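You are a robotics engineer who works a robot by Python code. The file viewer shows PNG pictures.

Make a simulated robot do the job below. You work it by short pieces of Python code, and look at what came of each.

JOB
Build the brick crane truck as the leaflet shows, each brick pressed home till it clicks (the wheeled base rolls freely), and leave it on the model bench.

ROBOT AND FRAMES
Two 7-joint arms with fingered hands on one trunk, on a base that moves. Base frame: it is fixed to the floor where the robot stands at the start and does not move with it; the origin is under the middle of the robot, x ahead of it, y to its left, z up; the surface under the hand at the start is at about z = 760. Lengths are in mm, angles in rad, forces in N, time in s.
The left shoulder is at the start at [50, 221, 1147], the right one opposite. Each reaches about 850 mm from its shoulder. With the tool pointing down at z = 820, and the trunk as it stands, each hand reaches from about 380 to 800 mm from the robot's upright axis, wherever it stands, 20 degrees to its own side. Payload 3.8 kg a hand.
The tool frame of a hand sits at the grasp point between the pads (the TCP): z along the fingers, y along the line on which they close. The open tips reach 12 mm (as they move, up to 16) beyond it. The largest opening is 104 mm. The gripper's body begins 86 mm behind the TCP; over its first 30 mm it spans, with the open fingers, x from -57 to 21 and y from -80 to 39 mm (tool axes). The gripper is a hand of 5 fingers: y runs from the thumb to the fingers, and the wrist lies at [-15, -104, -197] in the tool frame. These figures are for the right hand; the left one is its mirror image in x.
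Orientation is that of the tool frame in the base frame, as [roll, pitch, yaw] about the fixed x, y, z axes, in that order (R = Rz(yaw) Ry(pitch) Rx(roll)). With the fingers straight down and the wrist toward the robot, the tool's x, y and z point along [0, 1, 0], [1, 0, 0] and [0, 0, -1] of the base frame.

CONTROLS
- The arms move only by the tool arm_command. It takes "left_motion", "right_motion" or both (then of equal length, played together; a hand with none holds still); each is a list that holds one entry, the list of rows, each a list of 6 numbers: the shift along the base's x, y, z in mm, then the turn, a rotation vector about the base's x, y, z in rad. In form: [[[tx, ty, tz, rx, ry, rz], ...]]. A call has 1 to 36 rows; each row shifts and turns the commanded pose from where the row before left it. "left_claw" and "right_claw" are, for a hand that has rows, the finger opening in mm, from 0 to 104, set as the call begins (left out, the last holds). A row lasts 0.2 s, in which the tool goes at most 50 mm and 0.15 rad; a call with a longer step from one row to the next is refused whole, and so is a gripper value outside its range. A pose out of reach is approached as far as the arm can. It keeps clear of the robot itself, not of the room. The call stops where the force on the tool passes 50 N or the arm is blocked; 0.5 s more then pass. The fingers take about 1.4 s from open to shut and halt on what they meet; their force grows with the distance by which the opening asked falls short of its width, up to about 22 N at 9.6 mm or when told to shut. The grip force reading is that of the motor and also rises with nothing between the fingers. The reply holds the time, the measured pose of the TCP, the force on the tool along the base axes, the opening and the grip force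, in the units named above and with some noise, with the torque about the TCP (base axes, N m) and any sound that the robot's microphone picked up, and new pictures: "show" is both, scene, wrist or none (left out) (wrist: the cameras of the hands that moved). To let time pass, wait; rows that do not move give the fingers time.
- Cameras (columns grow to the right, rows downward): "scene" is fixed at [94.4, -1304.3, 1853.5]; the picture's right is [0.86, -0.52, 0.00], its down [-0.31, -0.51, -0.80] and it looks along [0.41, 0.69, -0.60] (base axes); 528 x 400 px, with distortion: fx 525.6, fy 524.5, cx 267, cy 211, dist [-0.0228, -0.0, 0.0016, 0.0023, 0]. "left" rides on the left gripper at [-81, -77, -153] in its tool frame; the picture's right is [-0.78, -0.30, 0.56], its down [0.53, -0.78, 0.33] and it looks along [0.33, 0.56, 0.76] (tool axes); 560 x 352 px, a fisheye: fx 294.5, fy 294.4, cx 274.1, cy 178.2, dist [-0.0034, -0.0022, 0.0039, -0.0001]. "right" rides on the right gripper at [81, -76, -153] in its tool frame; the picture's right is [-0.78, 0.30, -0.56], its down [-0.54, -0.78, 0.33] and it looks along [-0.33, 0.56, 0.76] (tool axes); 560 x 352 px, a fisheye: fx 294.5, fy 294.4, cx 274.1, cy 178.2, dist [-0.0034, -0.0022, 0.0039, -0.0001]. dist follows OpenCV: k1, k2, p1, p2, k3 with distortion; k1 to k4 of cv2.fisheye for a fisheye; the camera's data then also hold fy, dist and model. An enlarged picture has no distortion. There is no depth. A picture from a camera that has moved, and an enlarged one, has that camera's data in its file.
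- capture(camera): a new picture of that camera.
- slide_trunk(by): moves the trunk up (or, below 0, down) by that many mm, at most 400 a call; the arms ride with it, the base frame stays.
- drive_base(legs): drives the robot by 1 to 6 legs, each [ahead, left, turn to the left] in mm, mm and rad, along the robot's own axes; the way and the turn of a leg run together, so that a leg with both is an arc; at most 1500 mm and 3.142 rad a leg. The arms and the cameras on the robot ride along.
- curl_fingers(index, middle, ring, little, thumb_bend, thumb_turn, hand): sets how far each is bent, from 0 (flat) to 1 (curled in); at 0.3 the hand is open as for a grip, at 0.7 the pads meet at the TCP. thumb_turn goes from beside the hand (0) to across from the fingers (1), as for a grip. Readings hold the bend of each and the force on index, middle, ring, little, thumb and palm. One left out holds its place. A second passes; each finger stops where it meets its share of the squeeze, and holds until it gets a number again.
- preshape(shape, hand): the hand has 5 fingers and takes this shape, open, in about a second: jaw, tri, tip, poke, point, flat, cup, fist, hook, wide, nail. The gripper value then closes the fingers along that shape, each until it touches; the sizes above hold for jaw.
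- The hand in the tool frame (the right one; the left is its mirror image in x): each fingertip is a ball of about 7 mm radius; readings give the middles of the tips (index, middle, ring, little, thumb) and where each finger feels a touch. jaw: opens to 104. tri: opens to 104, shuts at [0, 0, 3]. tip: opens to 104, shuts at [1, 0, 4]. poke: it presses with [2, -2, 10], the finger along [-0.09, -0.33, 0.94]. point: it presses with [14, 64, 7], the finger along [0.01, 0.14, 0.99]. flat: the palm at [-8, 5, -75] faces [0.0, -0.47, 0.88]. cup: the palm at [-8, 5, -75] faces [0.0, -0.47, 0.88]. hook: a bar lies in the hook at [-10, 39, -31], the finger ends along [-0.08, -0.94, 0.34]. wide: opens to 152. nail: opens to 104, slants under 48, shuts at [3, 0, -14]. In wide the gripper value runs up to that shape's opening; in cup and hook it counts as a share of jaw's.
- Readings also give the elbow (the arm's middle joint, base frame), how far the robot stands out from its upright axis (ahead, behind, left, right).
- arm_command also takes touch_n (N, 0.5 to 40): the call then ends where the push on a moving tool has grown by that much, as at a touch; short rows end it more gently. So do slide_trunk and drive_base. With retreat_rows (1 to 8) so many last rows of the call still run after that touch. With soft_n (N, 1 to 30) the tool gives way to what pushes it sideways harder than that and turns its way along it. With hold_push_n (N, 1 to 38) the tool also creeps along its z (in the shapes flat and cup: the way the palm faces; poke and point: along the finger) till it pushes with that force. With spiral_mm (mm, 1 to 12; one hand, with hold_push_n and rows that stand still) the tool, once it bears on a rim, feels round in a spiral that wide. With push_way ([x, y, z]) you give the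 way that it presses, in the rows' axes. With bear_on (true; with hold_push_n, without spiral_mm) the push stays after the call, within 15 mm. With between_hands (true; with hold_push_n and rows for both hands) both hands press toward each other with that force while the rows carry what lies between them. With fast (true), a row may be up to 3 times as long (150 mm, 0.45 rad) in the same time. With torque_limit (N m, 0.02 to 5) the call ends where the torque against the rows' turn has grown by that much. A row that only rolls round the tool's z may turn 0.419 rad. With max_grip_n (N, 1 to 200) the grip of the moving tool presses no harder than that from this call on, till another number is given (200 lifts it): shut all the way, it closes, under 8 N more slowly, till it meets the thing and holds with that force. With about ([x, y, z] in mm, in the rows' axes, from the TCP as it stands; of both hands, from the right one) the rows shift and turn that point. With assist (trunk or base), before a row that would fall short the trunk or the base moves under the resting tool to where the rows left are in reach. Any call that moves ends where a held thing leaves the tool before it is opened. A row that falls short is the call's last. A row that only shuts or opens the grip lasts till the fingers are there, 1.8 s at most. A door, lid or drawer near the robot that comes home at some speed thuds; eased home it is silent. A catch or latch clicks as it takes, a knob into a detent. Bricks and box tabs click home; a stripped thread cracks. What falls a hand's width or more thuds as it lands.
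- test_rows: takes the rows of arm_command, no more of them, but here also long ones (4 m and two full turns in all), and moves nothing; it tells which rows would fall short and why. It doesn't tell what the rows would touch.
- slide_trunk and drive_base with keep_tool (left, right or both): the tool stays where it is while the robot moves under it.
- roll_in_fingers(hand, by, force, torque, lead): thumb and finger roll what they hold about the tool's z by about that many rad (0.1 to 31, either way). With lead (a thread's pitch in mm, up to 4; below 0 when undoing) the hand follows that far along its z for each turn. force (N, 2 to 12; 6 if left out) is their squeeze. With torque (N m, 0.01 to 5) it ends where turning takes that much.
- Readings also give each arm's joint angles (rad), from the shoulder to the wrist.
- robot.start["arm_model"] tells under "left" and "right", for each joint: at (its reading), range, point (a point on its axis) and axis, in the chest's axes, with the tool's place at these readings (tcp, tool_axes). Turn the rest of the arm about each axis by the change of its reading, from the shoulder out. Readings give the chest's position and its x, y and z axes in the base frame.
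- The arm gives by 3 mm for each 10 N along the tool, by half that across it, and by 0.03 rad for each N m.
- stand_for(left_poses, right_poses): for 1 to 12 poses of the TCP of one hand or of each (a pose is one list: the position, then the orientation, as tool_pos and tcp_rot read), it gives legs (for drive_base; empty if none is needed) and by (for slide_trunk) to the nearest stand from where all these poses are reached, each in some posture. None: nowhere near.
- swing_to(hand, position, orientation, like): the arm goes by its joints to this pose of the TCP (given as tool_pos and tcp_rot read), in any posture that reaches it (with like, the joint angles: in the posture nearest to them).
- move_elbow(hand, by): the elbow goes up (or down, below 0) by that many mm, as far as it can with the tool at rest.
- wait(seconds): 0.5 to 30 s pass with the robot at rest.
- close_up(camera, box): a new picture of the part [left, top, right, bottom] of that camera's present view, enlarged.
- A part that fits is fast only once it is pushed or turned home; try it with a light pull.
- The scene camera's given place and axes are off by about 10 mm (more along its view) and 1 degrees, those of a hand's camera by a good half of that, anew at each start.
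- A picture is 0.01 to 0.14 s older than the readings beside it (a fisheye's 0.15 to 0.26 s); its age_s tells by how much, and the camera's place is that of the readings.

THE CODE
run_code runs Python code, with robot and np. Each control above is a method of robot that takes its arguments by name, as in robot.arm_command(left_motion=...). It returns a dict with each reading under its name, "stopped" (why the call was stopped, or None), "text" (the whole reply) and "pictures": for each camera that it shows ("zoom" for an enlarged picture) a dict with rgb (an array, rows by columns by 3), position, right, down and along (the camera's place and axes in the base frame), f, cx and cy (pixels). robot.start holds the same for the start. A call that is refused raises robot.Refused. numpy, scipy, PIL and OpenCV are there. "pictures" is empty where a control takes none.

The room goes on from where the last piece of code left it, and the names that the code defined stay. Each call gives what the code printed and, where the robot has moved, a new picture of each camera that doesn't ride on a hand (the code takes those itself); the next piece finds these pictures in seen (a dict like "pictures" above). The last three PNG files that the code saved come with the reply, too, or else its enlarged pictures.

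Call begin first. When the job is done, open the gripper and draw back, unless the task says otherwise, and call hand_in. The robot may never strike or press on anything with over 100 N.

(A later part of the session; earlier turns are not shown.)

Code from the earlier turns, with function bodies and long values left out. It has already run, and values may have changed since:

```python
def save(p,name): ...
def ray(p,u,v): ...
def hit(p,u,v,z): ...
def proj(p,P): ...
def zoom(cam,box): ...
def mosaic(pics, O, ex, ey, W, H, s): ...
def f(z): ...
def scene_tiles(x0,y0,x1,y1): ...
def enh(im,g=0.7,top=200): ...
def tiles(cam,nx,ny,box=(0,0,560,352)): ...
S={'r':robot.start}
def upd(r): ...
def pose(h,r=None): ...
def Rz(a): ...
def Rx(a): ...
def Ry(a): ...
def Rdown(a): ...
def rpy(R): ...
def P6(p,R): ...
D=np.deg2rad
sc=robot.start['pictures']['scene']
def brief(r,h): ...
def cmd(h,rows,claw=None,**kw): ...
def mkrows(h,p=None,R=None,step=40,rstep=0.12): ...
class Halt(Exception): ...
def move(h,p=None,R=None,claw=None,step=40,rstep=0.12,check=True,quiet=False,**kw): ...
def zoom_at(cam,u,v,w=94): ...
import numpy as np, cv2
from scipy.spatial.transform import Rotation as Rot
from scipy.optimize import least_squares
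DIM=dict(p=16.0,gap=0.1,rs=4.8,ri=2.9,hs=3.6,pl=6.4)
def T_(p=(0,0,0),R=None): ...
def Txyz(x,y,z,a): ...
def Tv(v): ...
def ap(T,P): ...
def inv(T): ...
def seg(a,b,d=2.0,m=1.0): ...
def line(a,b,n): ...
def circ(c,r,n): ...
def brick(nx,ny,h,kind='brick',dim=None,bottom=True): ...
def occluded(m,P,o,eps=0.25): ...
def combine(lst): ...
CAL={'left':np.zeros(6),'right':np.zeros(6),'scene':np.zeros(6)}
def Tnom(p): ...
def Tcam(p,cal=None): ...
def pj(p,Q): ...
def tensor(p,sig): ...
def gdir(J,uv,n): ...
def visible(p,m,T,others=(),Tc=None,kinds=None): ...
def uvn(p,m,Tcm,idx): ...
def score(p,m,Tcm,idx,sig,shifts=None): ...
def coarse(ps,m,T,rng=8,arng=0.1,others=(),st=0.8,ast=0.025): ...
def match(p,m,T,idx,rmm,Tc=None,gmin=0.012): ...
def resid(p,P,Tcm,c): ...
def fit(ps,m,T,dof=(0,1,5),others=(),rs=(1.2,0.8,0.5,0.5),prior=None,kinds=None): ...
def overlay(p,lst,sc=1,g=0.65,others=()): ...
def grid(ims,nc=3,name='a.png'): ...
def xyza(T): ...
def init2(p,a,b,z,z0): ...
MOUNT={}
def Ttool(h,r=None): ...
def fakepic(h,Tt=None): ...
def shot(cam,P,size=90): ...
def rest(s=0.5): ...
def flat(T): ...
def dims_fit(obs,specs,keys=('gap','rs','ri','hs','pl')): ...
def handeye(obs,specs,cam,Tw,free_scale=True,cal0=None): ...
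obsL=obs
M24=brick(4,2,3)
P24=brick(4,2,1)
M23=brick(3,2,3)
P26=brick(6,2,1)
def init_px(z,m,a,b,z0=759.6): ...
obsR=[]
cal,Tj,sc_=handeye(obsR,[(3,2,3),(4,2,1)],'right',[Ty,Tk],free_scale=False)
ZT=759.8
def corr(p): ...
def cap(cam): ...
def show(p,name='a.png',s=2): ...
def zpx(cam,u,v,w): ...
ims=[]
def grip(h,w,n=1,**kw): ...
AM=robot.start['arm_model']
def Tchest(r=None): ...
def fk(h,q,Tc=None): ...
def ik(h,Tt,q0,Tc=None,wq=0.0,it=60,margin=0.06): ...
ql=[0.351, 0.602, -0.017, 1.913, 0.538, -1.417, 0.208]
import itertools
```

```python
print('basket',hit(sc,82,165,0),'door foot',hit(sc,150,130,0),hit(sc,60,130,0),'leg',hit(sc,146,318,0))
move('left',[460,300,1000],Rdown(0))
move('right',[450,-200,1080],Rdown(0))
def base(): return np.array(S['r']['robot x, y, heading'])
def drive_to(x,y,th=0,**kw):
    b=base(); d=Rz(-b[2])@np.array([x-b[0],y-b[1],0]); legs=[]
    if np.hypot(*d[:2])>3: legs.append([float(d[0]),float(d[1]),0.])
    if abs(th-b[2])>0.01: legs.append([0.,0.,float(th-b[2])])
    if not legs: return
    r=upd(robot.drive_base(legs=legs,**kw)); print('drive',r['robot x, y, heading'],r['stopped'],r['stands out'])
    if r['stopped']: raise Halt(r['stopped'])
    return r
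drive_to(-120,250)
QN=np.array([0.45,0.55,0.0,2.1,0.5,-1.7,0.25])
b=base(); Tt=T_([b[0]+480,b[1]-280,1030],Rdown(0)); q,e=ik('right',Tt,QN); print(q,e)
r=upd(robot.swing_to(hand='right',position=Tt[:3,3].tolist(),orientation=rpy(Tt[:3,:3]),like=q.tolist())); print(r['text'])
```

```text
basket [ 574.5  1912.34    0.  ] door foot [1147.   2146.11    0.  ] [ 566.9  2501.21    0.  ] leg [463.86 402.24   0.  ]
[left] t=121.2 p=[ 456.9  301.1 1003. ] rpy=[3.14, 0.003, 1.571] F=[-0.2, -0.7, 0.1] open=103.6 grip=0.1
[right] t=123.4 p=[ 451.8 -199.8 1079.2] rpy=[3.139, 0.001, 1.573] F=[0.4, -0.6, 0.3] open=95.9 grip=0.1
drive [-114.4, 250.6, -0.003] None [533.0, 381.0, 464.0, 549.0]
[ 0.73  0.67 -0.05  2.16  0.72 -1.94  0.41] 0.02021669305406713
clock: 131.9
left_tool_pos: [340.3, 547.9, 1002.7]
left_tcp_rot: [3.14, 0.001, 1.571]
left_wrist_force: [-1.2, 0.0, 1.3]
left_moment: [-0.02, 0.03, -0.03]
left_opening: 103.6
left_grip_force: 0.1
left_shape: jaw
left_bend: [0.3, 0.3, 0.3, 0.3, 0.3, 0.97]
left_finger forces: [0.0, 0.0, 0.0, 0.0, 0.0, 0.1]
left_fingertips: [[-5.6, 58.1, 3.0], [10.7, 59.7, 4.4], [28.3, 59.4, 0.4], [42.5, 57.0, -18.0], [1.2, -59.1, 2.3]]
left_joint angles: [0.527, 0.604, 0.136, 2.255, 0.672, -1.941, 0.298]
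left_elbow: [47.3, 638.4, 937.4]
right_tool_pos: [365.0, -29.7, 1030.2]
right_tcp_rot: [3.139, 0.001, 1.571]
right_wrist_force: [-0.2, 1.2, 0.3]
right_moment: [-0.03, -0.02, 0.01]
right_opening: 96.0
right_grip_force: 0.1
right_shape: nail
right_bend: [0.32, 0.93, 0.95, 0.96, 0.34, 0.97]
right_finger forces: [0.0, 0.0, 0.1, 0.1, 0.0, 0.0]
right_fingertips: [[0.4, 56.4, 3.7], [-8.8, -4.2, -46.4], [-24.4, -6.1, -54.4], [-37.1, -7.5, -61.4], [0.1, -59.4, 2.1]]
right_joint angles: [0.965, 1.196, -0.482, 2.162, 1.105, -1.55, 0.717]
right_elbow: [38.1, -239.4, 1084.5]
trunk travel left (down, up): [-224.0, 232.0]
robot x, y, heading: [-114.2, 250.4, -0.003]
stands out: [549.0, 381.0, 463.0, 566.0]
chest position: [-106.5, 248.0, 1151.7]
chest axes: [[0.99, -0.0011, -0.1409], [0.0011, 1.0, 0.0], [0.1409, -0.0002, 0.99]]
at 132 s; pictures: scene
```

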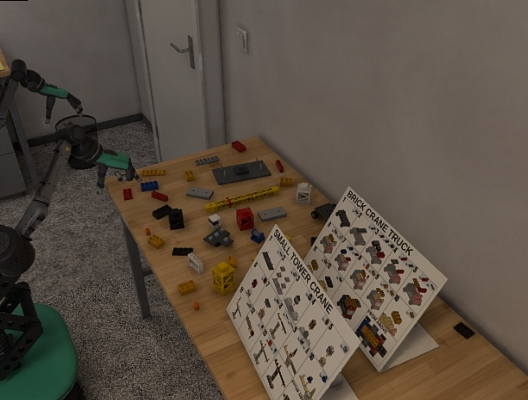

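```python
move('right',[400,110,870],Rdown(0))
move('left',[420,380,900],Rdown(D(-30))@Ry(D(-15)))
ims=[]
for sh,w in [('tri',32),('tri',64),('nail',32),('poke',None)]:
    r=upd(robot.preshape(shape=sh,hand='right'))
    if w: grip('right',w)
    r=rest(); p,R=pose('right'); z=shot('left',p+[0,0,25],140); im=enh(z['rgb']).copy()
    for t in r['right_fingertips']:
        q=ap(inv(Tcam(z)),p+R@t); u=pj(z,q); cv2.circle(im,(int(u[0]),int(u[1])),int(7*z['f']/q[2]),(255,0,0),1)
    ims.append(im); print(sh,r['right_fingertips'])
grid(ims,2)
upd(robot.preshape(shape='tri',hand='right'))
```

```text
[right] t=136.2 p=[398.4 109.1 869.3] rpy=[3.141, 0.003, 1.571] F=[0.0, -0.1, -0.3] open=96.0 grip=0.1
[left] t=138.6 p=[419.  379.3 898.8] rpy=[3.14, 0.265, 1.049] F=[0.5, -0.1, 0.0] open=103.6 grip=0.0
tri [[9.6, 23.0, 3.9], [-8.9, 23.0, 3.9], [-24.5, -7.0, -55.6], [-35.8, -7.8, -61.6], [-0.4, -22.5, 3.3]]
tri [[8.3, 39.4, 4.5], [-9.2, 38.6, 3.9], [-24.5, -7.0, -55.6], [-36.8, -7.6, -61.4], [0.0, -38.8, 2.3]]
nail [[2.7, 23.4, -13.6], [-9.5, -4.0, -46.7], [-24.8, -6.9, -55.0], [-36.5, -8.1, -61.7], [2.1, -23.9, -13.7]]
poke [[2.0, 0.3, 2.8], [-9.0, -4.1, -47.1], [-25.0, -7.3, -54.7], [-36.8, -8.9, -61.6], [6.9, -3.3, -39.6]]
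at 152 s; pictures: scene, a.png
```

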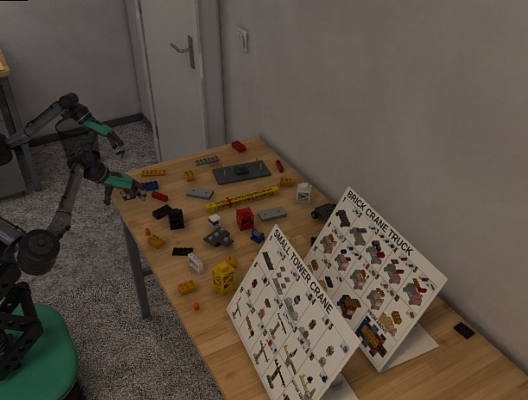

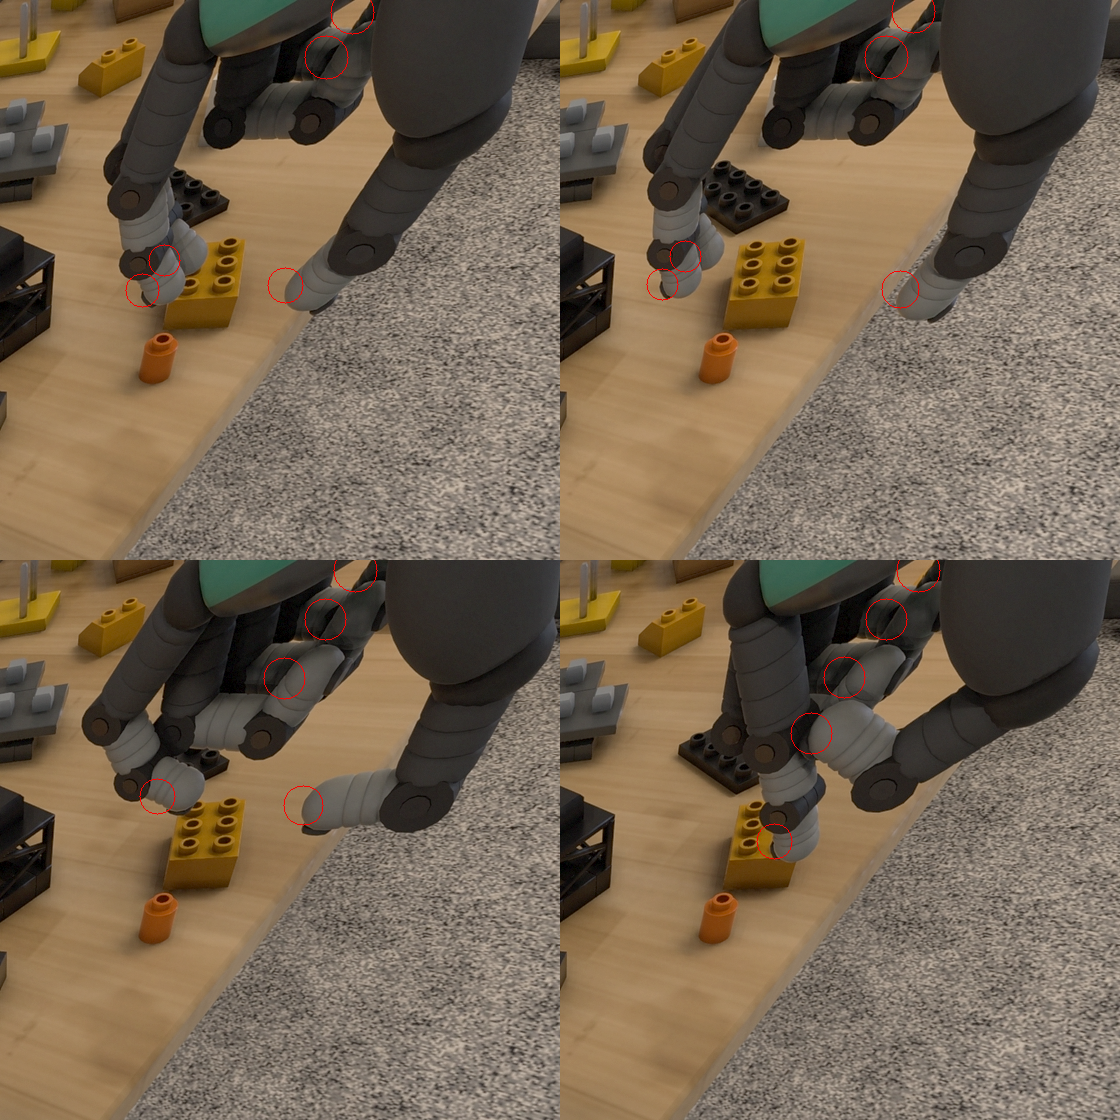

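```python
grip('right',40); r=rest()
Tyel=Tj[0]
ims=[]
for h in ('left','right'):
    z=shot(h,[446,-12,775],110); print(h,xyza(inv(Ttool(h))@Tnom(z)),xyza(MOUNT[h]))
    T,s=coarse([z],M23,Tyel,rng=14,arng=0.05); T,i=fit([z],M23,T,dof=range(6)); print(xyza(Tyel),xyza(T),i)
    ims.append(overlay(z,[(M23,T)]))
def tipsover(z,h,im=None):
    im=enh(z['rgb']).copy() if im is None else im; p,R=pose(h)
    for t in S['r'][h+'_fingertips']:
        q=ap(inv(Tcam(z)),p+R@t); u=pj(z,q); cv2.circle(im,(int(u[0]),int(u[1])),int(7*z['f']/q[2]),(255,0,0),1)
    return im
upd(robot.preshape(shape='tri',hand='left')); grip('left',40); rest()
for h in ('left','right'): ims.append(tipsover(shot(h,pose(h)[0],90),h))
grid(ims,2)
```

```text
left (-80.12 -77.02 -153.49 | r23.64 p-33.94 yaw -159.12) (-79.60 -76.43 -152.19 | r23.49 p-33.70 yaw -158.89)
(446.05 -12.06 759.92 | r0.00 p0.00 yaw -70.43) (437.15 -16.59 760.28 | r1.18 p-0.68 yaw -71.56) {'n': 208, 'nvis': 282, 'inl': 189, 'med': 0.26, 'sd': [1.078, 0.082, 0.716, 0.004, 0.004, 0.003]}
right (82.56 -77.58 -154.38 | r23.39 p33.85 yaw 159.01) (82.06 -76.30 -152.92 | r23.57 p33.75 yaw 158.97)
(446.05 -12.06 759.92 | r0.00 p0.00 yaw -70.43) (441.17 -7.72 763.73 | r0.13 p-2.07 yaw -73.78) {'n': 28, 'nvis': 285, 'inl': 21, 'med': 0.36, 'sd': [1.308, 0.463, 1.75, 0.016, 0.02, 0.009]}
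at 160 s; pictures: scene, a.png
```

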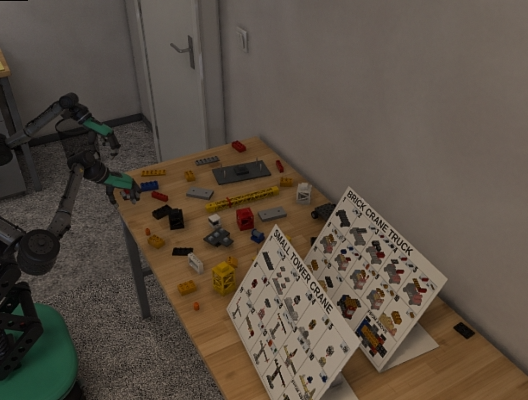

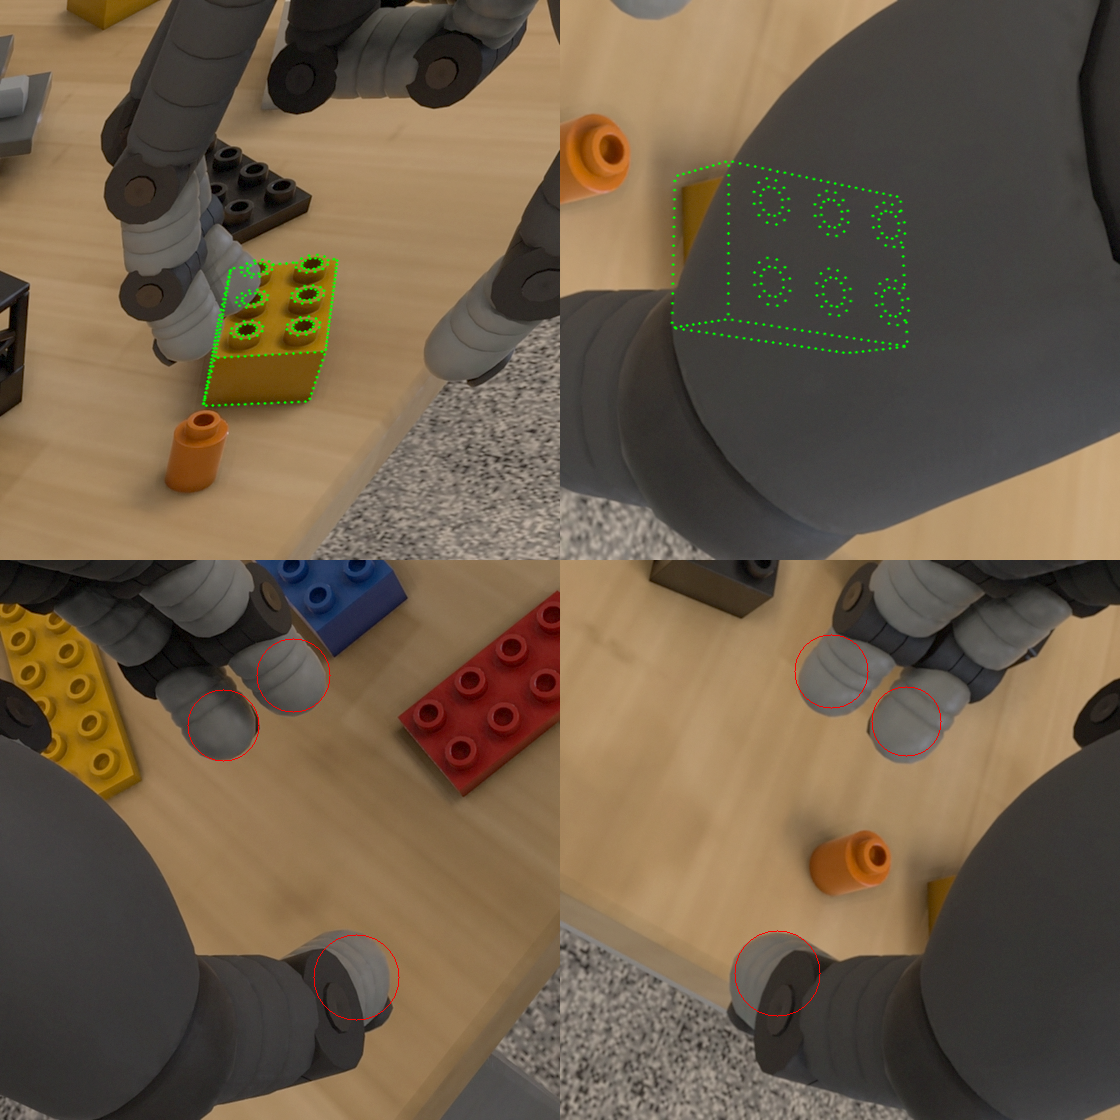

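```python
_shot0=shot
def shot(cam,P,size=90):
    z=_shot0(cam,P,size); z['r']={k:v for k,v in S['r'].items() if k not in('pictures','text','arm_model')}; return z
grip('left',104); grip('right',104)
REF={'blue':[M24,Txyz(542.5,300.5,ZT,D(165.3))],'redpl':[P24,Txyz(457.6,304.5,ZT,D(-105.4))],'blk24':[M24,Txyz(520,125,ZT,D(-168))],'yelA':[M23,Tyel],'blkpl':[P24,Tj[1]],'yel26':[P26,Txyz(588,394,ZT,D(-25))]}
def free_px(h,P):
    u,v=proj(fakepic(h),np.array(P,float))
    if h=='right': u=560-u
    return 20<v<330 and 275<u<535 and not (u<335 and v>265)
OB=[]
def collect(h):
    rest(); n=[]
    for k,(m,T) in REF.items():
        P=T[:3,3]+[0,0,10]
        if free_px(h,P) and np.linalg.norm(P-fakepic(h)['position'])<520:
            OB.append((k,shot(h,P,125 if k=='yel26' else 100))); n.append(k)
    print(n)
move('right',[380,-80,1000],Rdown(0))
for p,a in [([420,400,880],0),([540,440,880],-20),([450,300,900],0),([560,330,900],-50),([400,230,900],-30),([400,440,860],-40),([420,380,1000],10)]:
    try: move('left',p,Rdown(D(a))); collect('left')
    except Halt as e: print(str(e)[:120])
move('left',[380,560,1000],Rdown(0))
for p,a in [([400,-70,900],0),([420,60,900],0),([420,200,880],0),([520,200,900],30),([480,290,880],20),([400,100,900],50),([400,100,1000],10)]:
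    try: move('right',p,Rdown(D(a))); collect('right')
    except Halt as e: print(str(e)[:120])
print(len(OB))
```

```text
[right] t=168.6 p=[ 382.4  -76.4 1001.3] rpy=[-3.137, 0.0, 1.569] F=[0.8, -0.5, 0.1] open=99.4 grip=0.0
[left] t=169.9 p=[420.  400.3 878.3] rpy=[3.139, 0.003, 1.572] F=[0.1, -0.3, -0.3] open=102.4 grip=0.1
['blue', 'redpl', 'blk24', 'yel26']
[left] t=171.8 p=[537.5 439.3 879.8] rpy=[-3.136, -0.001, 1.225] F=[0.1, 0.2, -0.6] open=102.4 grip=0.0
['blue', 'redpl', 'blk24', 'yel26']
[left] t=173.9 p=[451.9 301.5 900.4] rpy=[3.141, -0.001, 1.566] F=[-0.6, -0.9, 0.3] open=102.4 grip=0.1
['blue', 'redpl', 'blk24']
[left] t=176.9 p=[562.1 328.9 901. ] rpy=[-3.137, 0.003, 0.693] F=[-0.3, -0.5, -0.2] open=102.4 grip=0.1
['blue', 'redpl', 'blk24']
[left] t=178.8 p=[395.2 228.9 901. ] rpy=[3.14, -0.008, 1.051] F=[-0.2, 0.5, 1.0] open=102.4 grip=0.1
['blk24', 'yelA']
[left] t=180.9 p=[404.4 443.2 859.2] rpy=[3.136, 0.002, 0.872] F=[-0.1, 0.2, -0.1] open=102.4 grip=0.0
['blue', 'redpl']
[left] t=183.4 p=[419.7 375.2 999.2] rpy=[3.138, 0.004, 1.743] F=[0.7, 0.3, 0.8] open=102.4 grip=0.0
['blue', 'redpl', 'blk24', 'yel26']
[left] t=185.3 p=[380.2 559.4 996.9] rpy=[3.141, 0.006, 1.57] F=[0.0, -0.1, -0.3] open=102.4 grip=0.0
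[right] t=186.3 p=[398.3 -73.9 895.3] rpy=[3.139, -0.005, 1.572] F=[-0.5, 0.3, 0.2] open=99.3 grip=0.0
['blk24', 'yelA', 'blkpl']
[right] t=188.1 p=[420.5  57.7 904. ] rpy=[-3.14, 0.002, 1.57] F=[-0.2, 0.3, -0.5] open=99.4 grip=0.0
['blue', 'redpl', 'blk24', 'yelA']
[right] t=190.0 p=[423.2 199.4 882.3] rpy=[-3.14, 0.002, 1.57] F=[0.3, 0.4, -0.1] open=99.4 grip=0.0
['blue', 'redpl', 'yel26']
[right] t=192.1 p=[519.1 202.2 897.9] rpy=[3.136, 0.003, 2.099] F=[1.1, 0.1, 1.0] open=99.4 grip=0.0
['blue', 'redpl', 'yel26']
[right] t=193.8 p=[478.7 292.4 878.7] rpy=[-3.139, -0.001, 1.922] F=[0.4, -0.1, -0.3] open=99.4 grip=0.1
['blue', 'redpl', 'yel26']
[right] t=196.1 p=[402.8 102.5 901.2] rpy=[3.141, 0.003, 2.443] F=[0.6, -0.1, -0.9] open=99.4 grip=0.0
['blue', 'redpl', 'yel26']
[right] t=198.3 p=[398.4  96.9 999. ] rpy=[-3.139, -0.005, 1.742] F=[-0.1, 0.3, -1.2] open=99.4 grip=0.0
['blue', 'redpl', 'blk24']
44
at 199 s; pictures: scene, 394_zoom.png, 395_zoom.png, 396_zoom.png
```

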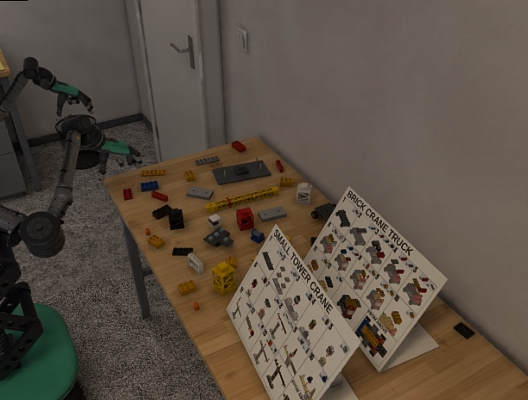

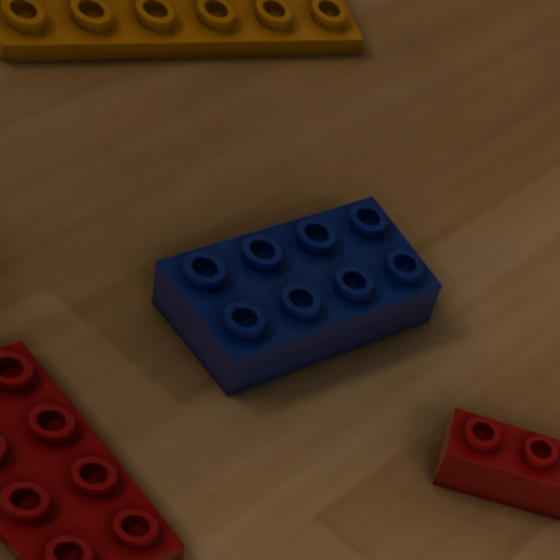

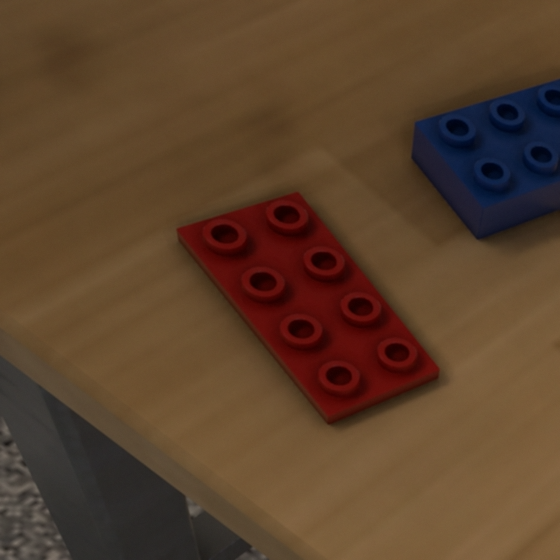

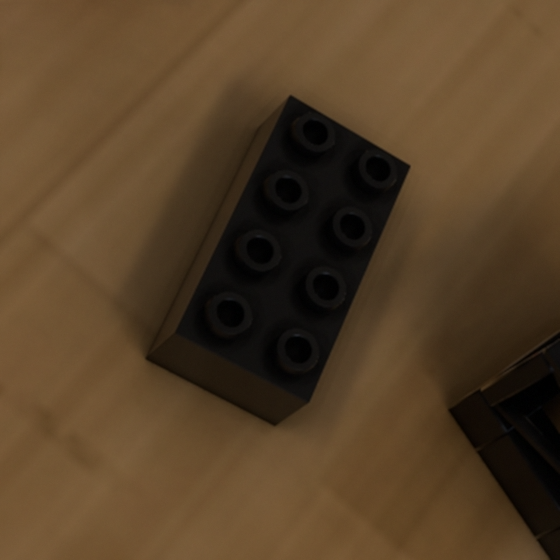

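```python
OB2=[];ims=[]
for k,z in OB:
    m,T=REF[k]
    T1,s=coarse([z],m,T,rng=13,arng=0.1 if k in('yel26','blk24') else 0.025,st=1.0)
    T1,i=fit([z],m,T1,dof=range(6),rs=(1.5,1,0.7,0.5),prior=[5,5,5,.02,.02,.05]); ok=i['inl']>0.7*i['nvis']
    print(z['cam'],k,round(s,2),xyza(T1),i['inl'],i['nvis'],ok)
    if ok: OB2.append((k,z,inv(Tcam(z))@T1,1))
    ims.append(overlay(z,[(m,T1)])[::2,::2])
grid(ims,7)
```

```text
left blue 0.69 (539.91 297.91 758.89 | r-0.49 p0.53 yaw 164.46) 344 359 True
left redpl 0.72 (454.76 302.26 758.65 | r0.45 p0.38 yaw -106.17) 325 327 True
left blk24 0.6 (514.87 122.68 757.81 | r-0.14 p0.60 yaw -169.29) 326 354 True
left yel26 0.69 (592.54 383.64 759.79 | r0.28 p-0.38 yaw -27.56) 446 484 True
left blue 0.75 (538.80 300.54 760.05 | r0.08 p0.67 yaw 164.47) 317 363 True
left redpl 0.69 (453.84 305.21 759.89 | r0.49 p0.30 yaw -106.14) 303 345 True
left blk24 0.68 (513.81 125.22 759.33 | r0.05 p0.65 yaw -169.26) 308 328 True
left yel26 0.7 (591.48 386.60 760.89 | r0.70 p-0.49 yaw -27.44) 458 489 True
left blue 0.68 (543.25 297.88 760.36 | r-0.39 p0.44 yaw 164.46) 339 363 True
left redpl 0.73 (458.40 302.18 759.90 | r0.04 p0.26 yaw -106.18) 339 345 True
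left blk24 0.64 (518.01 123.17 759.68 | r-0.06 p0.46 yaw -169.40) 336 363 True
left blue 0.76 (541.68 300.24 760.05 | r-0.27 p0.44 yaw 164.45) 318 325 True
left redpl 0.71 (457.04 304.48 759.23 | r0.90 p0.35 yaw -106.18) 343 345 True
left blk24 0.66 (516.63 124.99 759.81 | r0.35 p0.44 yaw -169.38) 321 336 True
left blk24 0.72 (520.62 120.69 759.28 | r0.07 p0.43 yaw -169.57) 323 359 True
left yelA 0.69 (437.34 -15.74 758.91 | r0.27 p-0.06 yaw -72.04) 245 285 True
left blue 0.74 (538.47 294.65 760.07 | r0.01 p0.56 yaw 164.51) 329 355 True
left redpl 0.71 (453.14 299.18 759.79 | r0.46 p-0.13 yaw -106.24) 320 339 True
left blue 0.72 (542.20 297.22 759.31 | r-0.95 p0.55 yaw 164.45) 344 363 True
left redpl 0.73 (457.24 301.55 758.62 | r0.30 p0.98 yaw -106.10) 326 345 True
left blk24 0.65 (516.65 122.11 758.62 | r-0.04 p0.57 yaw -169.42) 352 363 True
left yel26 0.66 (594.63 382.65 760.77 | r0.45 p-0.42 yaw -27.59) 447 489 True
right blk24 0.67 (525.97 127.49 763.60 | r-0.37 p0.30 yaw -167.87) 322 357 True
right yelA 0.64 (446.81 -11.69 762.03 | r0.30 p0.37 yaw -70.45) 265 291 True
right blkpl 0.73 (503.73 -94.83 760.18 | r0.68 p-0.05 yaw -32.27) 294 308 True
right blue 0.64 (545.31 302.60 763.57 | r-0.88 p0.13 yaw 165.94) 341 360 True
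right redpl 0.6 (459.74 304.06 764.04 | r-0.33 p0.84 yaw -104.47) 337 345 True
right blk24 0.73 (524.68 126.28 762.11 | r-0.23 p0.46 yaw -167.83) 311 363 True
right yelA 0.7 (445.87 -12.87 760.18 | r0.50 p0.49 yaw -70.27) 261 291 True
right blue 0.75 (543.07 301.30 761.01 | r-0.83 p0.14 yaw 165.90) 328 361 True
right redpl 0.75 (457.87 303.45 760.97 | r0.10 p1.05 yaw -104.56) 321 345 True
right yel26 0.62 (593.66 388.64 762.11 | r0.51 p0.06 yaw -26.12) 436 479 True
right blue 0.74 (543.08 302.23 761.51 | r-0.62 p-0.33 yaw 166.02) 341 363 True
right redpl 0.7 (458.43 304.59 760.76 | r0.40 p1.32 yaw -104.62) 323 345 True
right yel26 0.68 (593.43 389.15 762.82 | r0.33 p0.46 yaw -25.93) 402 481 True
right blue 0.71 (542.55 301.61 759.39 | r-0.67 p-0.07 yaw 166.03) 310 323 True
right redpl 0.79 (457.30 303.65 759.97 | r-0.23 p0.69 yaw -104.60) 325 327 True
right yel26 0.71 (592.94 388.82 760.58 | r0.57 p0.21 yaw -26.01) 459 486 True
right blue 0.65 (544.23 302.63 761.85 | r-0.42 p-0.30 yaw 165.83) 327 347 True
right redpl 0.62 (458.79 304.40 762.74 | r-0.48 p0.46 yaw -104.53) 320 340 True
right yel26 0.62 (593.07 388.28 763.70 | r0.08 p0.70 yaw -25.77) 377 464 True
right blue 0.65 (543.80 304.10 761.94 | r-0.78 p-0.09 yaw 165.96) 332 363 True
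right redpl 0.67 (458.56 306.06 762.21 | r-0.31 p0.88 yaw -104.56) 332 345 True
right blk24 0.74 (522.97 128.46 760.31 | r-1.24 p0.16 yaw -167.80) 339 363 True
at 199 s; pictures: a.png
```

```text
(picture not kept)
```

```python
ALL=list(OB2)
CALsave={k:v.copy() for k,v in CAL.items()}
for o in obsL: ALL.append((['blue','redpl'][o[1]],o[2],inv(Tnom(o[2]))@o[3],0))
for o in obsR: ALL.append((['yelA','blkpl'][o[1]],o[2],inv(Tnom(o[2]))@o[3],0))
# refit the early ones with the final brick sizes
A2=[]
for k,z,Tcm,stand in ALL:
    T,i=fit([z],REF[k][0],Tcam(z)@Tcm,dof=range(6),rs=(0.6,0.5))
    if i['inl']>0.75*i['nvis']: A2.append((k,z,inv(Tcam(z))@T,stand))
names=list(REF); vk=sorted({(z['cam'],)+tuple(z['position']) for _,z,_,_ in A2}); print(len(A2),len(vk))
pts={k:REF[k][0]['P'][::25] for k in names}
def un(x):
    c={'left':x[:6]*[1,1,1,.005,.005,.005],'right':x[6:12]*[1,1,1,.005,.005,.005]}
    Tw={k:Txyz(x[17+3*j],x[18+3*j],x[12],x[19+3*j]) for j,k in enumerate(names)}
    return c,Tw,1+x[13]*0.01,Txyz(x[14],x[15],0,x[16]*0.005),x[17+3*len(names):].reshape(-1,3)
def f(x):
    c,Tw,s,Ts,nu=un(x); e=[]
    for k,z,Tcm,stand in A2:
        Tc=T_(nu[vk.index((z['cam'],)+tuple(z['position']))])@Tcam(z,c[z['cam']])
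        if stand: Tc=Ts@Tc
        e.append((pj(z,ap(inv(Tc)@Tw[k],pts[k]*s))-pj(z,ap(Tcm,pts[k]))).ravel()/1.5)
    return np.concatenate(e+[nu.ravel()/0.7])
x0=np.r_[np.zeros(12),760,0,0,0,0,np.concatenate([[REF[k][1][0,3],REF[k][1][1,3],np.arctan2(REF[k][1][1,0],REF[k][1][0,0])] for k in names]),np.zeros(3*len(vk))]
s=least_squares(f,x0,max_nfev=15); c_,Tw,s_,Ts_,nu=un(s.x)
sd=np.sqrt(np.diag(np.linalg.inv(s.jac.T@s.jac)))
for h in c_: print(h,c_[h][:3],np.rad2deg(c_[h][3:]))
print('scale',s_,'stand',xyza(Ts_),'nu sd',nu.std(0),'rms px',1.5*s.fun[:-nu.size].std()); print(sd[:17])
for k in names: print(k,xyza(Tw[k]))
# is the position noise of the picture shared with the tool reading?
for k,z,_,stand in A2:
    if stand and k=='blue':
        h=z['cam']; d=(Ttool(h,z['r'])@T_(MOUNT[h][:3,3]))[:3,3]-z['position']; q=fk(h,z['r'][h+'_joint angles'],Tchest(z['r']))[0]
        print(h,'nu',nu[vk.index((h,)+tuple(z['position']))],'tool-pic',d,'fk-pic',ap(q,MOUNT[h][:3,3])-z['position'])
```

```text
81 33
left [ 2.04 -0.83 -4.5 ] [-0.21 -0.09 -0.29]
right [-0.65  1.91  6.72] [-0.34  0.12  0.36]
scale 0.996063482209483 stand (0.25 -0.34 0.00 | r0.00 p0.00 yaw 0.01) nu sd [0.61 0.5  0.61] rms px 0.32886608578214793
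[0.54 0.41 0.66 0.17 0.14 0.19 0.58 0.42 0.67 0.17 0.14 0.19 0.74 0.13 0.32 0.37 0.09]
blue (542.16 301.06 759.74 | r0.00 p0.00 yaw 166.41)
redpl (457.61 302.48 759.74 | r0.00 p0.00 yaw -104.21)
blk24 (523.14 126.02 759.74 | r0.00 p0.00 yaw -167.46)
yelA (445.58 -12.90 759.74 | r0.00 p0.00 yaw -69.99)
blkpl (501.97 -95.01 759.74 | r0.00 p0.00 yaw -31.92)
yel26 (591.84 388.16 759.74 | r0.00 p0.00 yaw -25.54)
left nu [ 0.48 -1.09  0.64] tool-pic [ 1.43  1.23 -1.15] fk-pic [ 0.8  -1.21  0.89]
left nu [-0.33 -0.41 -1.25] tool-pic [-0.42  1.64 -1.29] fk-pic [ 0.77  0.02 -0.5 ]
left nu [ 0.11  0.4  -0.22] tool-pic [-0.01  0.81 -0.83] fk-pic [ 1.09  0.98 -0.25]
left nu [ 0.06  0.9  -0.51] tool-pic [ 1.81  1.78 -0.12] fk-pic [ 2.19  0.64 -0.53]
left nu [0.35 0.48 0.18] tool-pic [ 2.11  1.34 -1.31] fk-pic [ 1.54  1.61 -0.38]
left nu [-0.09  0.75 -0.48] tool-pic [0.39 1.98 0.03] fk-pic [-0.17  2.18 -0.6 ]
right nu [-0.57  0.32 -0.68] tool-pic [-0.8   0.42 -1.26] fk-pic [-0.8  -1.11 -1.99]
right nu [0.57 0.23 0.57] tool-pic [-0.1  -0.78  0.94] fk-pic [-0.43  0.   -0.79]
right nu [-0.69  0.1  -0.06] tool-pic [-1.17 -1.5  -0.95] fk-pic [-1.47 -0.64  0.89]
right nu [-0.08 -0.23  0.82] tool-pic [-0.45 -0.5  -0.3 ] fk-pic [-0.2  -1.32  2.3 ]
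right nu [-0.26 -0.41 -0.83] tool-pic [ 0.45  0.72 -2.65] fk-pic [-0.42 -0.96 -1.28]
right nu [ 0.52 -0.83  0.35] tool-pic [ 0.02  0.6  -0.17] fk-pic [ 0.35 -0.04 -0.75]
at 199 s; pictures: none, as the robot has not moved
```

```python
CAL.update(c_); ZT=759.8
for k in ('p','gap','rs','ri','hs','pl'): DIM[k]*=0.997
PT=DIM['p']; PL=DIM['pl']; print(DIM)
M24=brick(4,2,3);P24=brick(4,2,1);M23=brick(3,2,3);M22=brick(2,2,3);P26=brick(6,2,1);P23=brick(3,2,1);M14=brick(4,1,3);WIN=brick(4,1,6);RND=brick(1,1,3,'round');SLP=brick(2,2,3,'slope')
for h in ('left','right'):
    Ms=[inv(Ttool(h,z['r']))@Tnom(z) for k,z,_,st_ in A2 if st_ and z['cam']==h]
    print(h,np.mean([m[:3,3] for m in Ms],0),np.std([m[:3,3] for m in Ms],0),np.rad2deg(np.std([Rot.from_matrix(m[:3,:3]@Ms[0][:3,:3].T).as_rotvec() for m in Ms],0)))
    MOUNT[h]=T_(np.mean([m[:3,3] for m in Ms],0),Rot.from_matrix([m[:3,:3] for m in Ms]).mean().as_matrix())
def shift(h,d=(0,0,0),rv=(0,0,0),claw=None,step=30,rstep=0.1,**kw):
    d=np.array(d,float);rv=np.array(rv,float); n=int(max(1,np.ceil(np.linalg.norm(d)/step),np.ceil(np.linalg.norm(rv)/rstep)))
    r=cmd(h,[list(d/n)+list(rv/n)]*n,claw,**kw)
    if r['stopped'] and 'touch_n' not in kw: print(brief(r,h)); raise Halt(r['stopped'])
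    return r
Tblue=Tw['blue']
move('right',[535,290,830],Rdown(0)); rest()
def meas():
    z=shot('right',Tblue[:3,3]+[0,0,15],90); T,i=fit([z],M24,Tblue,dof=(0,1,2,5),rs=(2,1.2,0.7,0.5))
    return z['Tt'][:3,3]-T[:3,3], np.array(rpy(z['Tt'][:3,:3])),z,T
p0,a0,z,T=meas(); cum=np.zeros(3); pr0=pose('right')[0]
for d in [(0.5,0,0),(0.5,0,0),(0,0.5,0),(0,-1,0),(-1,0,0),(0,0,-5),(0,0,-10),(0,0,15),(0,0.5,0)]:
    shift('right',d); rest(); cum+=d; p,a,z,T=meas(); print(cum,'seen',p-p0,'read',pose('right')[0]-pr0,np.round(np.rad2deg((a-a0+np.pi)%(2*np.pi)-np.pi),2))
grid([overlay(z,[(M24,T)])])
```

```text
{'p': 15.952, 'gap': 0.24925, 'rs': 4.63605, 'ri': 2.91124, 'hs': 4.23725, 'pl': 6.35089}
left [ -81.23  -76.8  -152.92] [0.56 0.82 0.54] [0.04 0.06 0.04]
right [  82.31  -75.92 -153.84] [0.65 0.74 1.08] [0.07 0.06 0.06]
[right] t=200.8 p=[536.7 291.5 832.8] rpy=[3.141, 0.0, 1.576] F=[0.0, -0.4, -0.4] open=99.3 grip=0.1
[0.5 0.  0. ] seen [ 0.07  0.28 -0.16] read [ 0.  -0.2  0. ] [-0.   -0.01 -0.  ]
[1. 0. 0.] seen [ 1.22 -0.06 -0.56] read [ 1.  -1.5 -0.6] [-0.01  0.09 -0.02]
[1.  0.5 0. ] seen [ 1.    2.33 -1.13] read [ 0.   0.1 -0.8] [-0.05  0.08  0.11]
[ 1.  -0.5  0. ] seen [ 0.02 -0.34 -1.21] read [-0.4 -2.5 -0.2] [-0.08  0.04  0.01]
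[ 0.  -0.5  0. ] seen [ 0.1  -0.43 -1.14] read [-0.3 -2.5 -0.1] [-0.08  0.04  0.01]
[ 0.  -0.5 -5. ] seen [-0.2  -0.91 -7.51] read [-0.4 -2.3 -6.9] [-0.09  0.05  0.01]
[  0.   -0.5 -15. ] seen [ -0.6   -0.45 -16.35] read [ -0.4  -2.5 -15.9] [-0.06  0.02  0.03]
[ 0.  -0.5  0. ] seen [-0.54 -0.45 -0.83] read [-1.3 -3.   0.4] [0.03 0.02 0.06]
[0. 0. 0.] seen [-0.6  -1.05 -0.5 ] read [-1.  -2.8  0. ] [0.04 0.03 0.06]
at 210 s; pictures: scene, a.png
```

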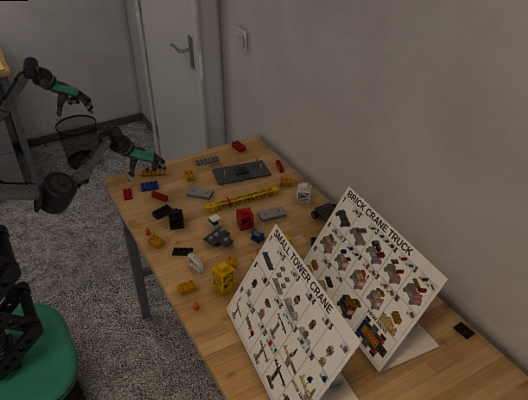

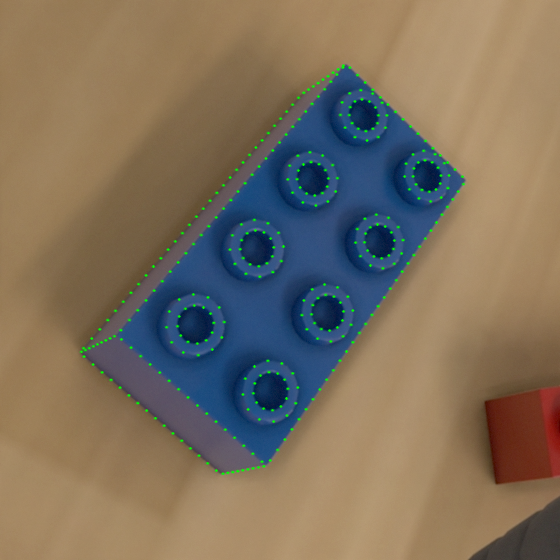

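```python
def yaw_of(T): return np.arctan2(T[1,0],T[0,0])
def wrap(a,m=2*np.pi): return (a+m/2)%m-m/2
def heading(h): R=pose(h)[1]; return np.arctan2(R[1,1],R[0,1])
def rel(h,Tnow,Tgoal,**kw):
    d=Tgoal[:3,3]-Tnow[:3,3]; rv=Rot.from_matrix(Tgoal[:3,:3]@Tnow[:3,:3].T).as_rotvec()
    return shift(h,d,rv,**kw)
def locate(h,m,T,size=None,rng=5,arng=0.05,others=(),dof=(0,1,2,5),prior=(9,9,1.5,.02,.02,.3)):
    ext=np.ptp(m['P'],axis=0); size=size or float(np.linalg.norm(ext))*1.1+14
    z=shot(h,ap(T,(m['P'].min(0)+m['P'].max(0))/2),size)
    T1=T
    if rng: T1,s=coarse([z],m,T,rng=rng,arng=arng,others=others)
    T1,i=fit([z],m,T1,dof=dof,rs=(1.5,1,0.7,0.5),prior=prior,others=others)
    return T1,i,z
def graspT(T,hd,zg,off=(0,0),tilt=None):
    """tool pose over part T, closing along the part axis nearest to heading hd"""
    a=hd+wrap(yaw_of(T)-hd,np.pi/2); R=Rdown(a)
    return T_(T[:3,3]+[0,0,zg]+R[:,0]*off[0]+R[:,1]*off[1],R if tilt is None else R@tilt)
IM=[]
def approach(h,m,T,hd,zg,op,off=(0,0),up=45,tilt=None,rng=6,arng=0.075,others=(),low=None):
    G=graspT(T,hd,zg,off,tilt); move(h,G[:3,3]+[0,0,up],G[:3,:3],claw=op,quiet=True); rest()
    T,i,z=locate(h,m,T,rng=rng,arng=arng,others=others); print('seen',xyza(T),i['inl'],i['nvis']); IM.append(overlay(z,[(m,T)]))
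    if i['inl']<0.3*i['nvis']: raise Halt('poor fit')
    low=m['H']+4.3+14-zg if low is None else low
    G=graspT(T,hd,zg,off,tilt); rel(h,z['Tt'],T_([0,0,low])@G); rest()
    T,i,z=locate(h,m,T,rng=2.4,arng=0.0,others=others); print('seen',xyza(T),i['inl'],i['nvis']); IM.append(overlay(z,[(m,T)]))
    G=graspT(T,hd,zg,off,tilt); print('to go',G[:3,3]-z['Tt'][:3,3])
    return T,G,z
def fing(h):
    r=S['r']; return f"open {r[h+'_opening']} grip {r[h+'_grip_force']} ff {r[h+'_finger forces']} tips {[r[h+'_fingertips'][i] for i in (0,1,4)]} F {r[h+'_wrist_force']}"
def inhand(h,m,Tth,rng=3,arng=0.05,size=None):
    T,i,z=locate(h,m,Ttool(h)@Tth,rng=rng,arng=arng,dof=range(6),prior=(9,9,3,.1,.1,.3),size=size)
    IM.append(overlay(z,[(m,T)])); o=inv(z['Tt'])@T
    print('held',xyza(T),'| in tool',o[:3,3],i['inl'],i['nvis'],i['sd']); return o
IM.clear()
T,G,z=approach('right',M24,Tblue,D(-13),16.5,78)
rel('right',z['Tt'],G,touch_n=4); print(brief(S['r'],'right'))
r=grip('right',0,max_grip_n=200); print(r['text'])
Tth=inv(G)@T
Tth=inhand('right',M24,Tth)
shift('right',[0,0,35],step=12); rest(); print(fing('right'))
Tth=inhand('right',M24,Tth)
grid(IM,4)
```

```text
seen (542.61 301.90 760.62 | r0.00 p0.00 yaw 166.65) 340 363
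seen (542.86 301.77 759.65 | r0.00 p0.00 yaw 166.50) 332 363
to go [  0.59   1.7  -20.29]
[right] t=214.1 p=[545.2 301.9 778.6] rpy=[3.136, 0.004, 1.332] F=[-0.5, 0.7, -0.3] open=79.6 grip=0.0
clock: 215.6
left_tool_pos: [380.8, 560.3, 998.6]
left_tcp_rot: [-3.138, 0.004, 1.573]
left_wrist_force: [-0.1, -0.1, -0.4]
left_mean force: [0.08, 0.07, 0.15]
left_moment: [0.0, -0.01, -0.04]
left_opening: 102.4
left_grip_force: 0.1
left_shape: tri
left_bend: [0.31, 0.3, 0.95, 0.96, 0.3, 0.97]
left_finger forces: [0.1, 0.1, 0.0, 0.1, 0.1, 0.0]
left_fingertips: [[-8.5, 59.0, 2.6], [8.4, 59.4, 3.6], [25.0, -7.1, -55.5], [36.0, -8.0, -61.7], [-0.1, -59.7, 2.0]]
left_joint angles: [0.614, 0.728, 0.019, 2.096, 0.744, -1.805, 0.34]
left_elbow: [59.1, 664.7, 965.7]
right_tool_pos: [544.8, 302.1, 778.6]
right_tcp_rot: [3.137, 0.004, 1.332]
right_wrist_force: [-0.1, -0.7, -0.4]
right_mean force: [-0.13, 0.01, 0.07]
right_moment: [0.0, -0.03, 0.02]
right_opening: 58.2
right_grip_force: 22.0
right_shape: tri
right_bend: [0.49, 0.49, 0.96, 0.97, 0.46, 0.99]
right_finger forces: [5.8, 7.5, 0.0, 0.1, 13.1, 0.0]
right_fingertips: [[8.7, 34.5, 3.8], [-9.0, 33.9, 3.8], [-24.6, -7.6, -56.7], [-35.6, -8.9, -63.6], [-0.6, -38.7, 3.0]]
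right_touch: [[9.1, 29.2, 4.3], [-9.0, 29.1, 4.3], -, -, [0.2, -34.5, 3.0]]
right_joint angles: [1.326, -0.147, -1.407, 0.668, 0.536, -1.133, 1.248]
right_elbow: [199.4, 98.5, 1039.4]
right joints allow a turn about the tool's z of: [0.175, -1.222]
trunk travel left (down, up): [-224.0, 232.0]
robot x, y, heading: [-114.2, 250.4, -0.003]
stands out: [727.0, 381.0, 492.0, 360.0]
chest position: [-107.4, 248.2, 1149.7]
chest axes: [[0.9896, -0.0011, -0.1437], [0.0011, 1.0, -0.0001], [0.1437, 0.0, 0.9896]]
held (547.19 301.00 758.74 | r0.03 p1.47 yaw 167.32) | in tool [-1.06  4.58 18.08] 121 363 [0.15, 0.117, 0.201, 0.003, 0.004, 0.002]
open 54.5 grip 22.5 ff [10.5, 11.3, 0.0, 0.0, 21.7, 0.1] tips [[9.1, 34.1, 4.5], [-8.8, 33.3, 4.7], [1.4, -38.6, 3.6]] F [0.5, -1.2, -1.0]
held (547.51 301.65 792.85 | r0.32 p1.51 yaw 166.81) | in tool [-0.9   5.86 17.74] 114 363 [0.151, 0.113, 0.21, 0.003, 0.004, 0.002]
at 217 s; pictures: scene
```

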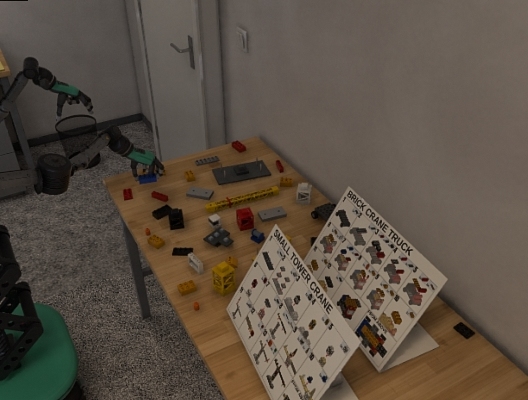

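View /workdir/runs/start0/a.png

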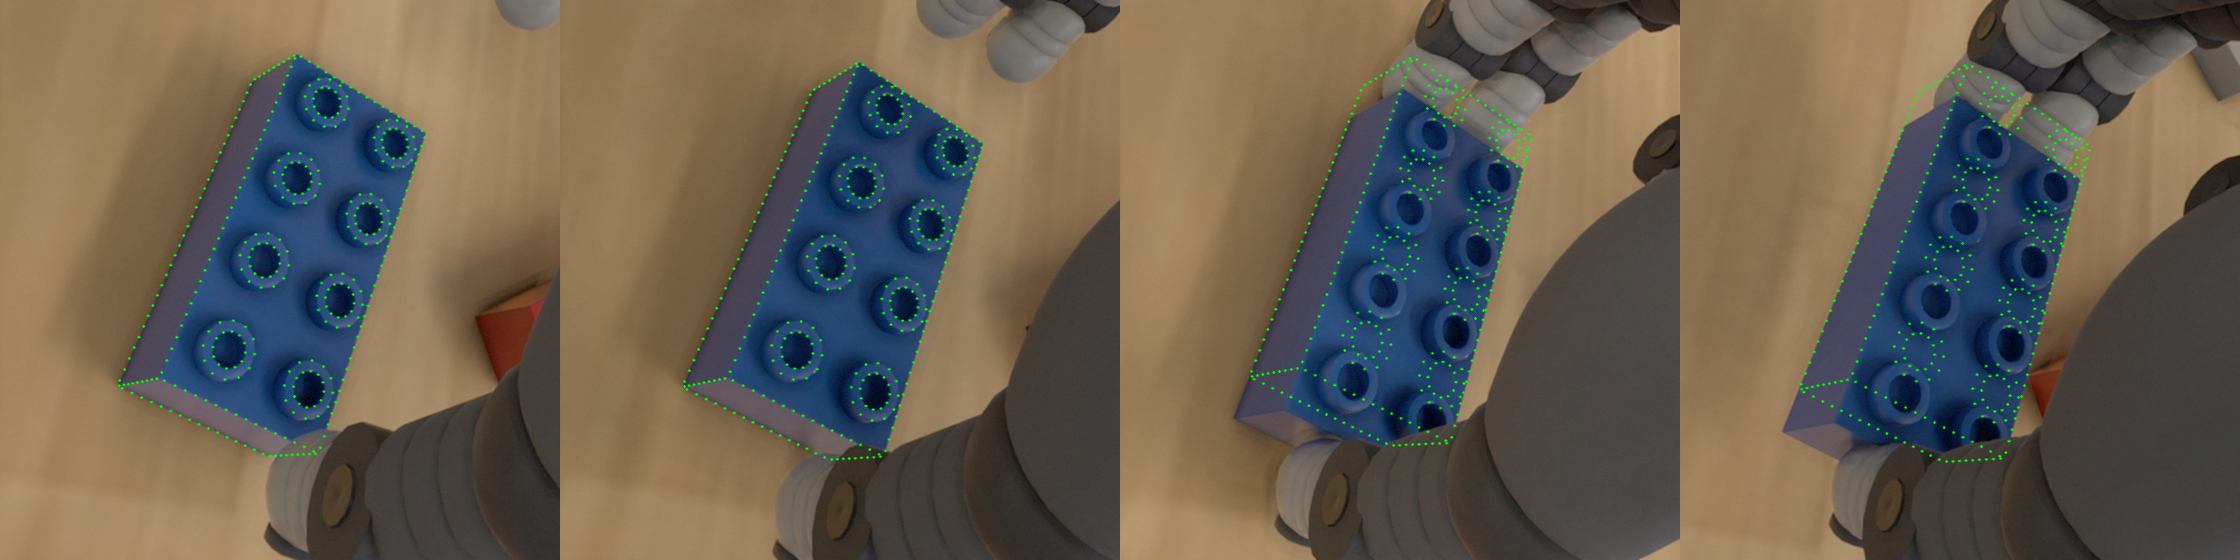

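```python
grid(IM[1:],3,'b.png')
```

```text
at 217 s; pictures: b.png
```

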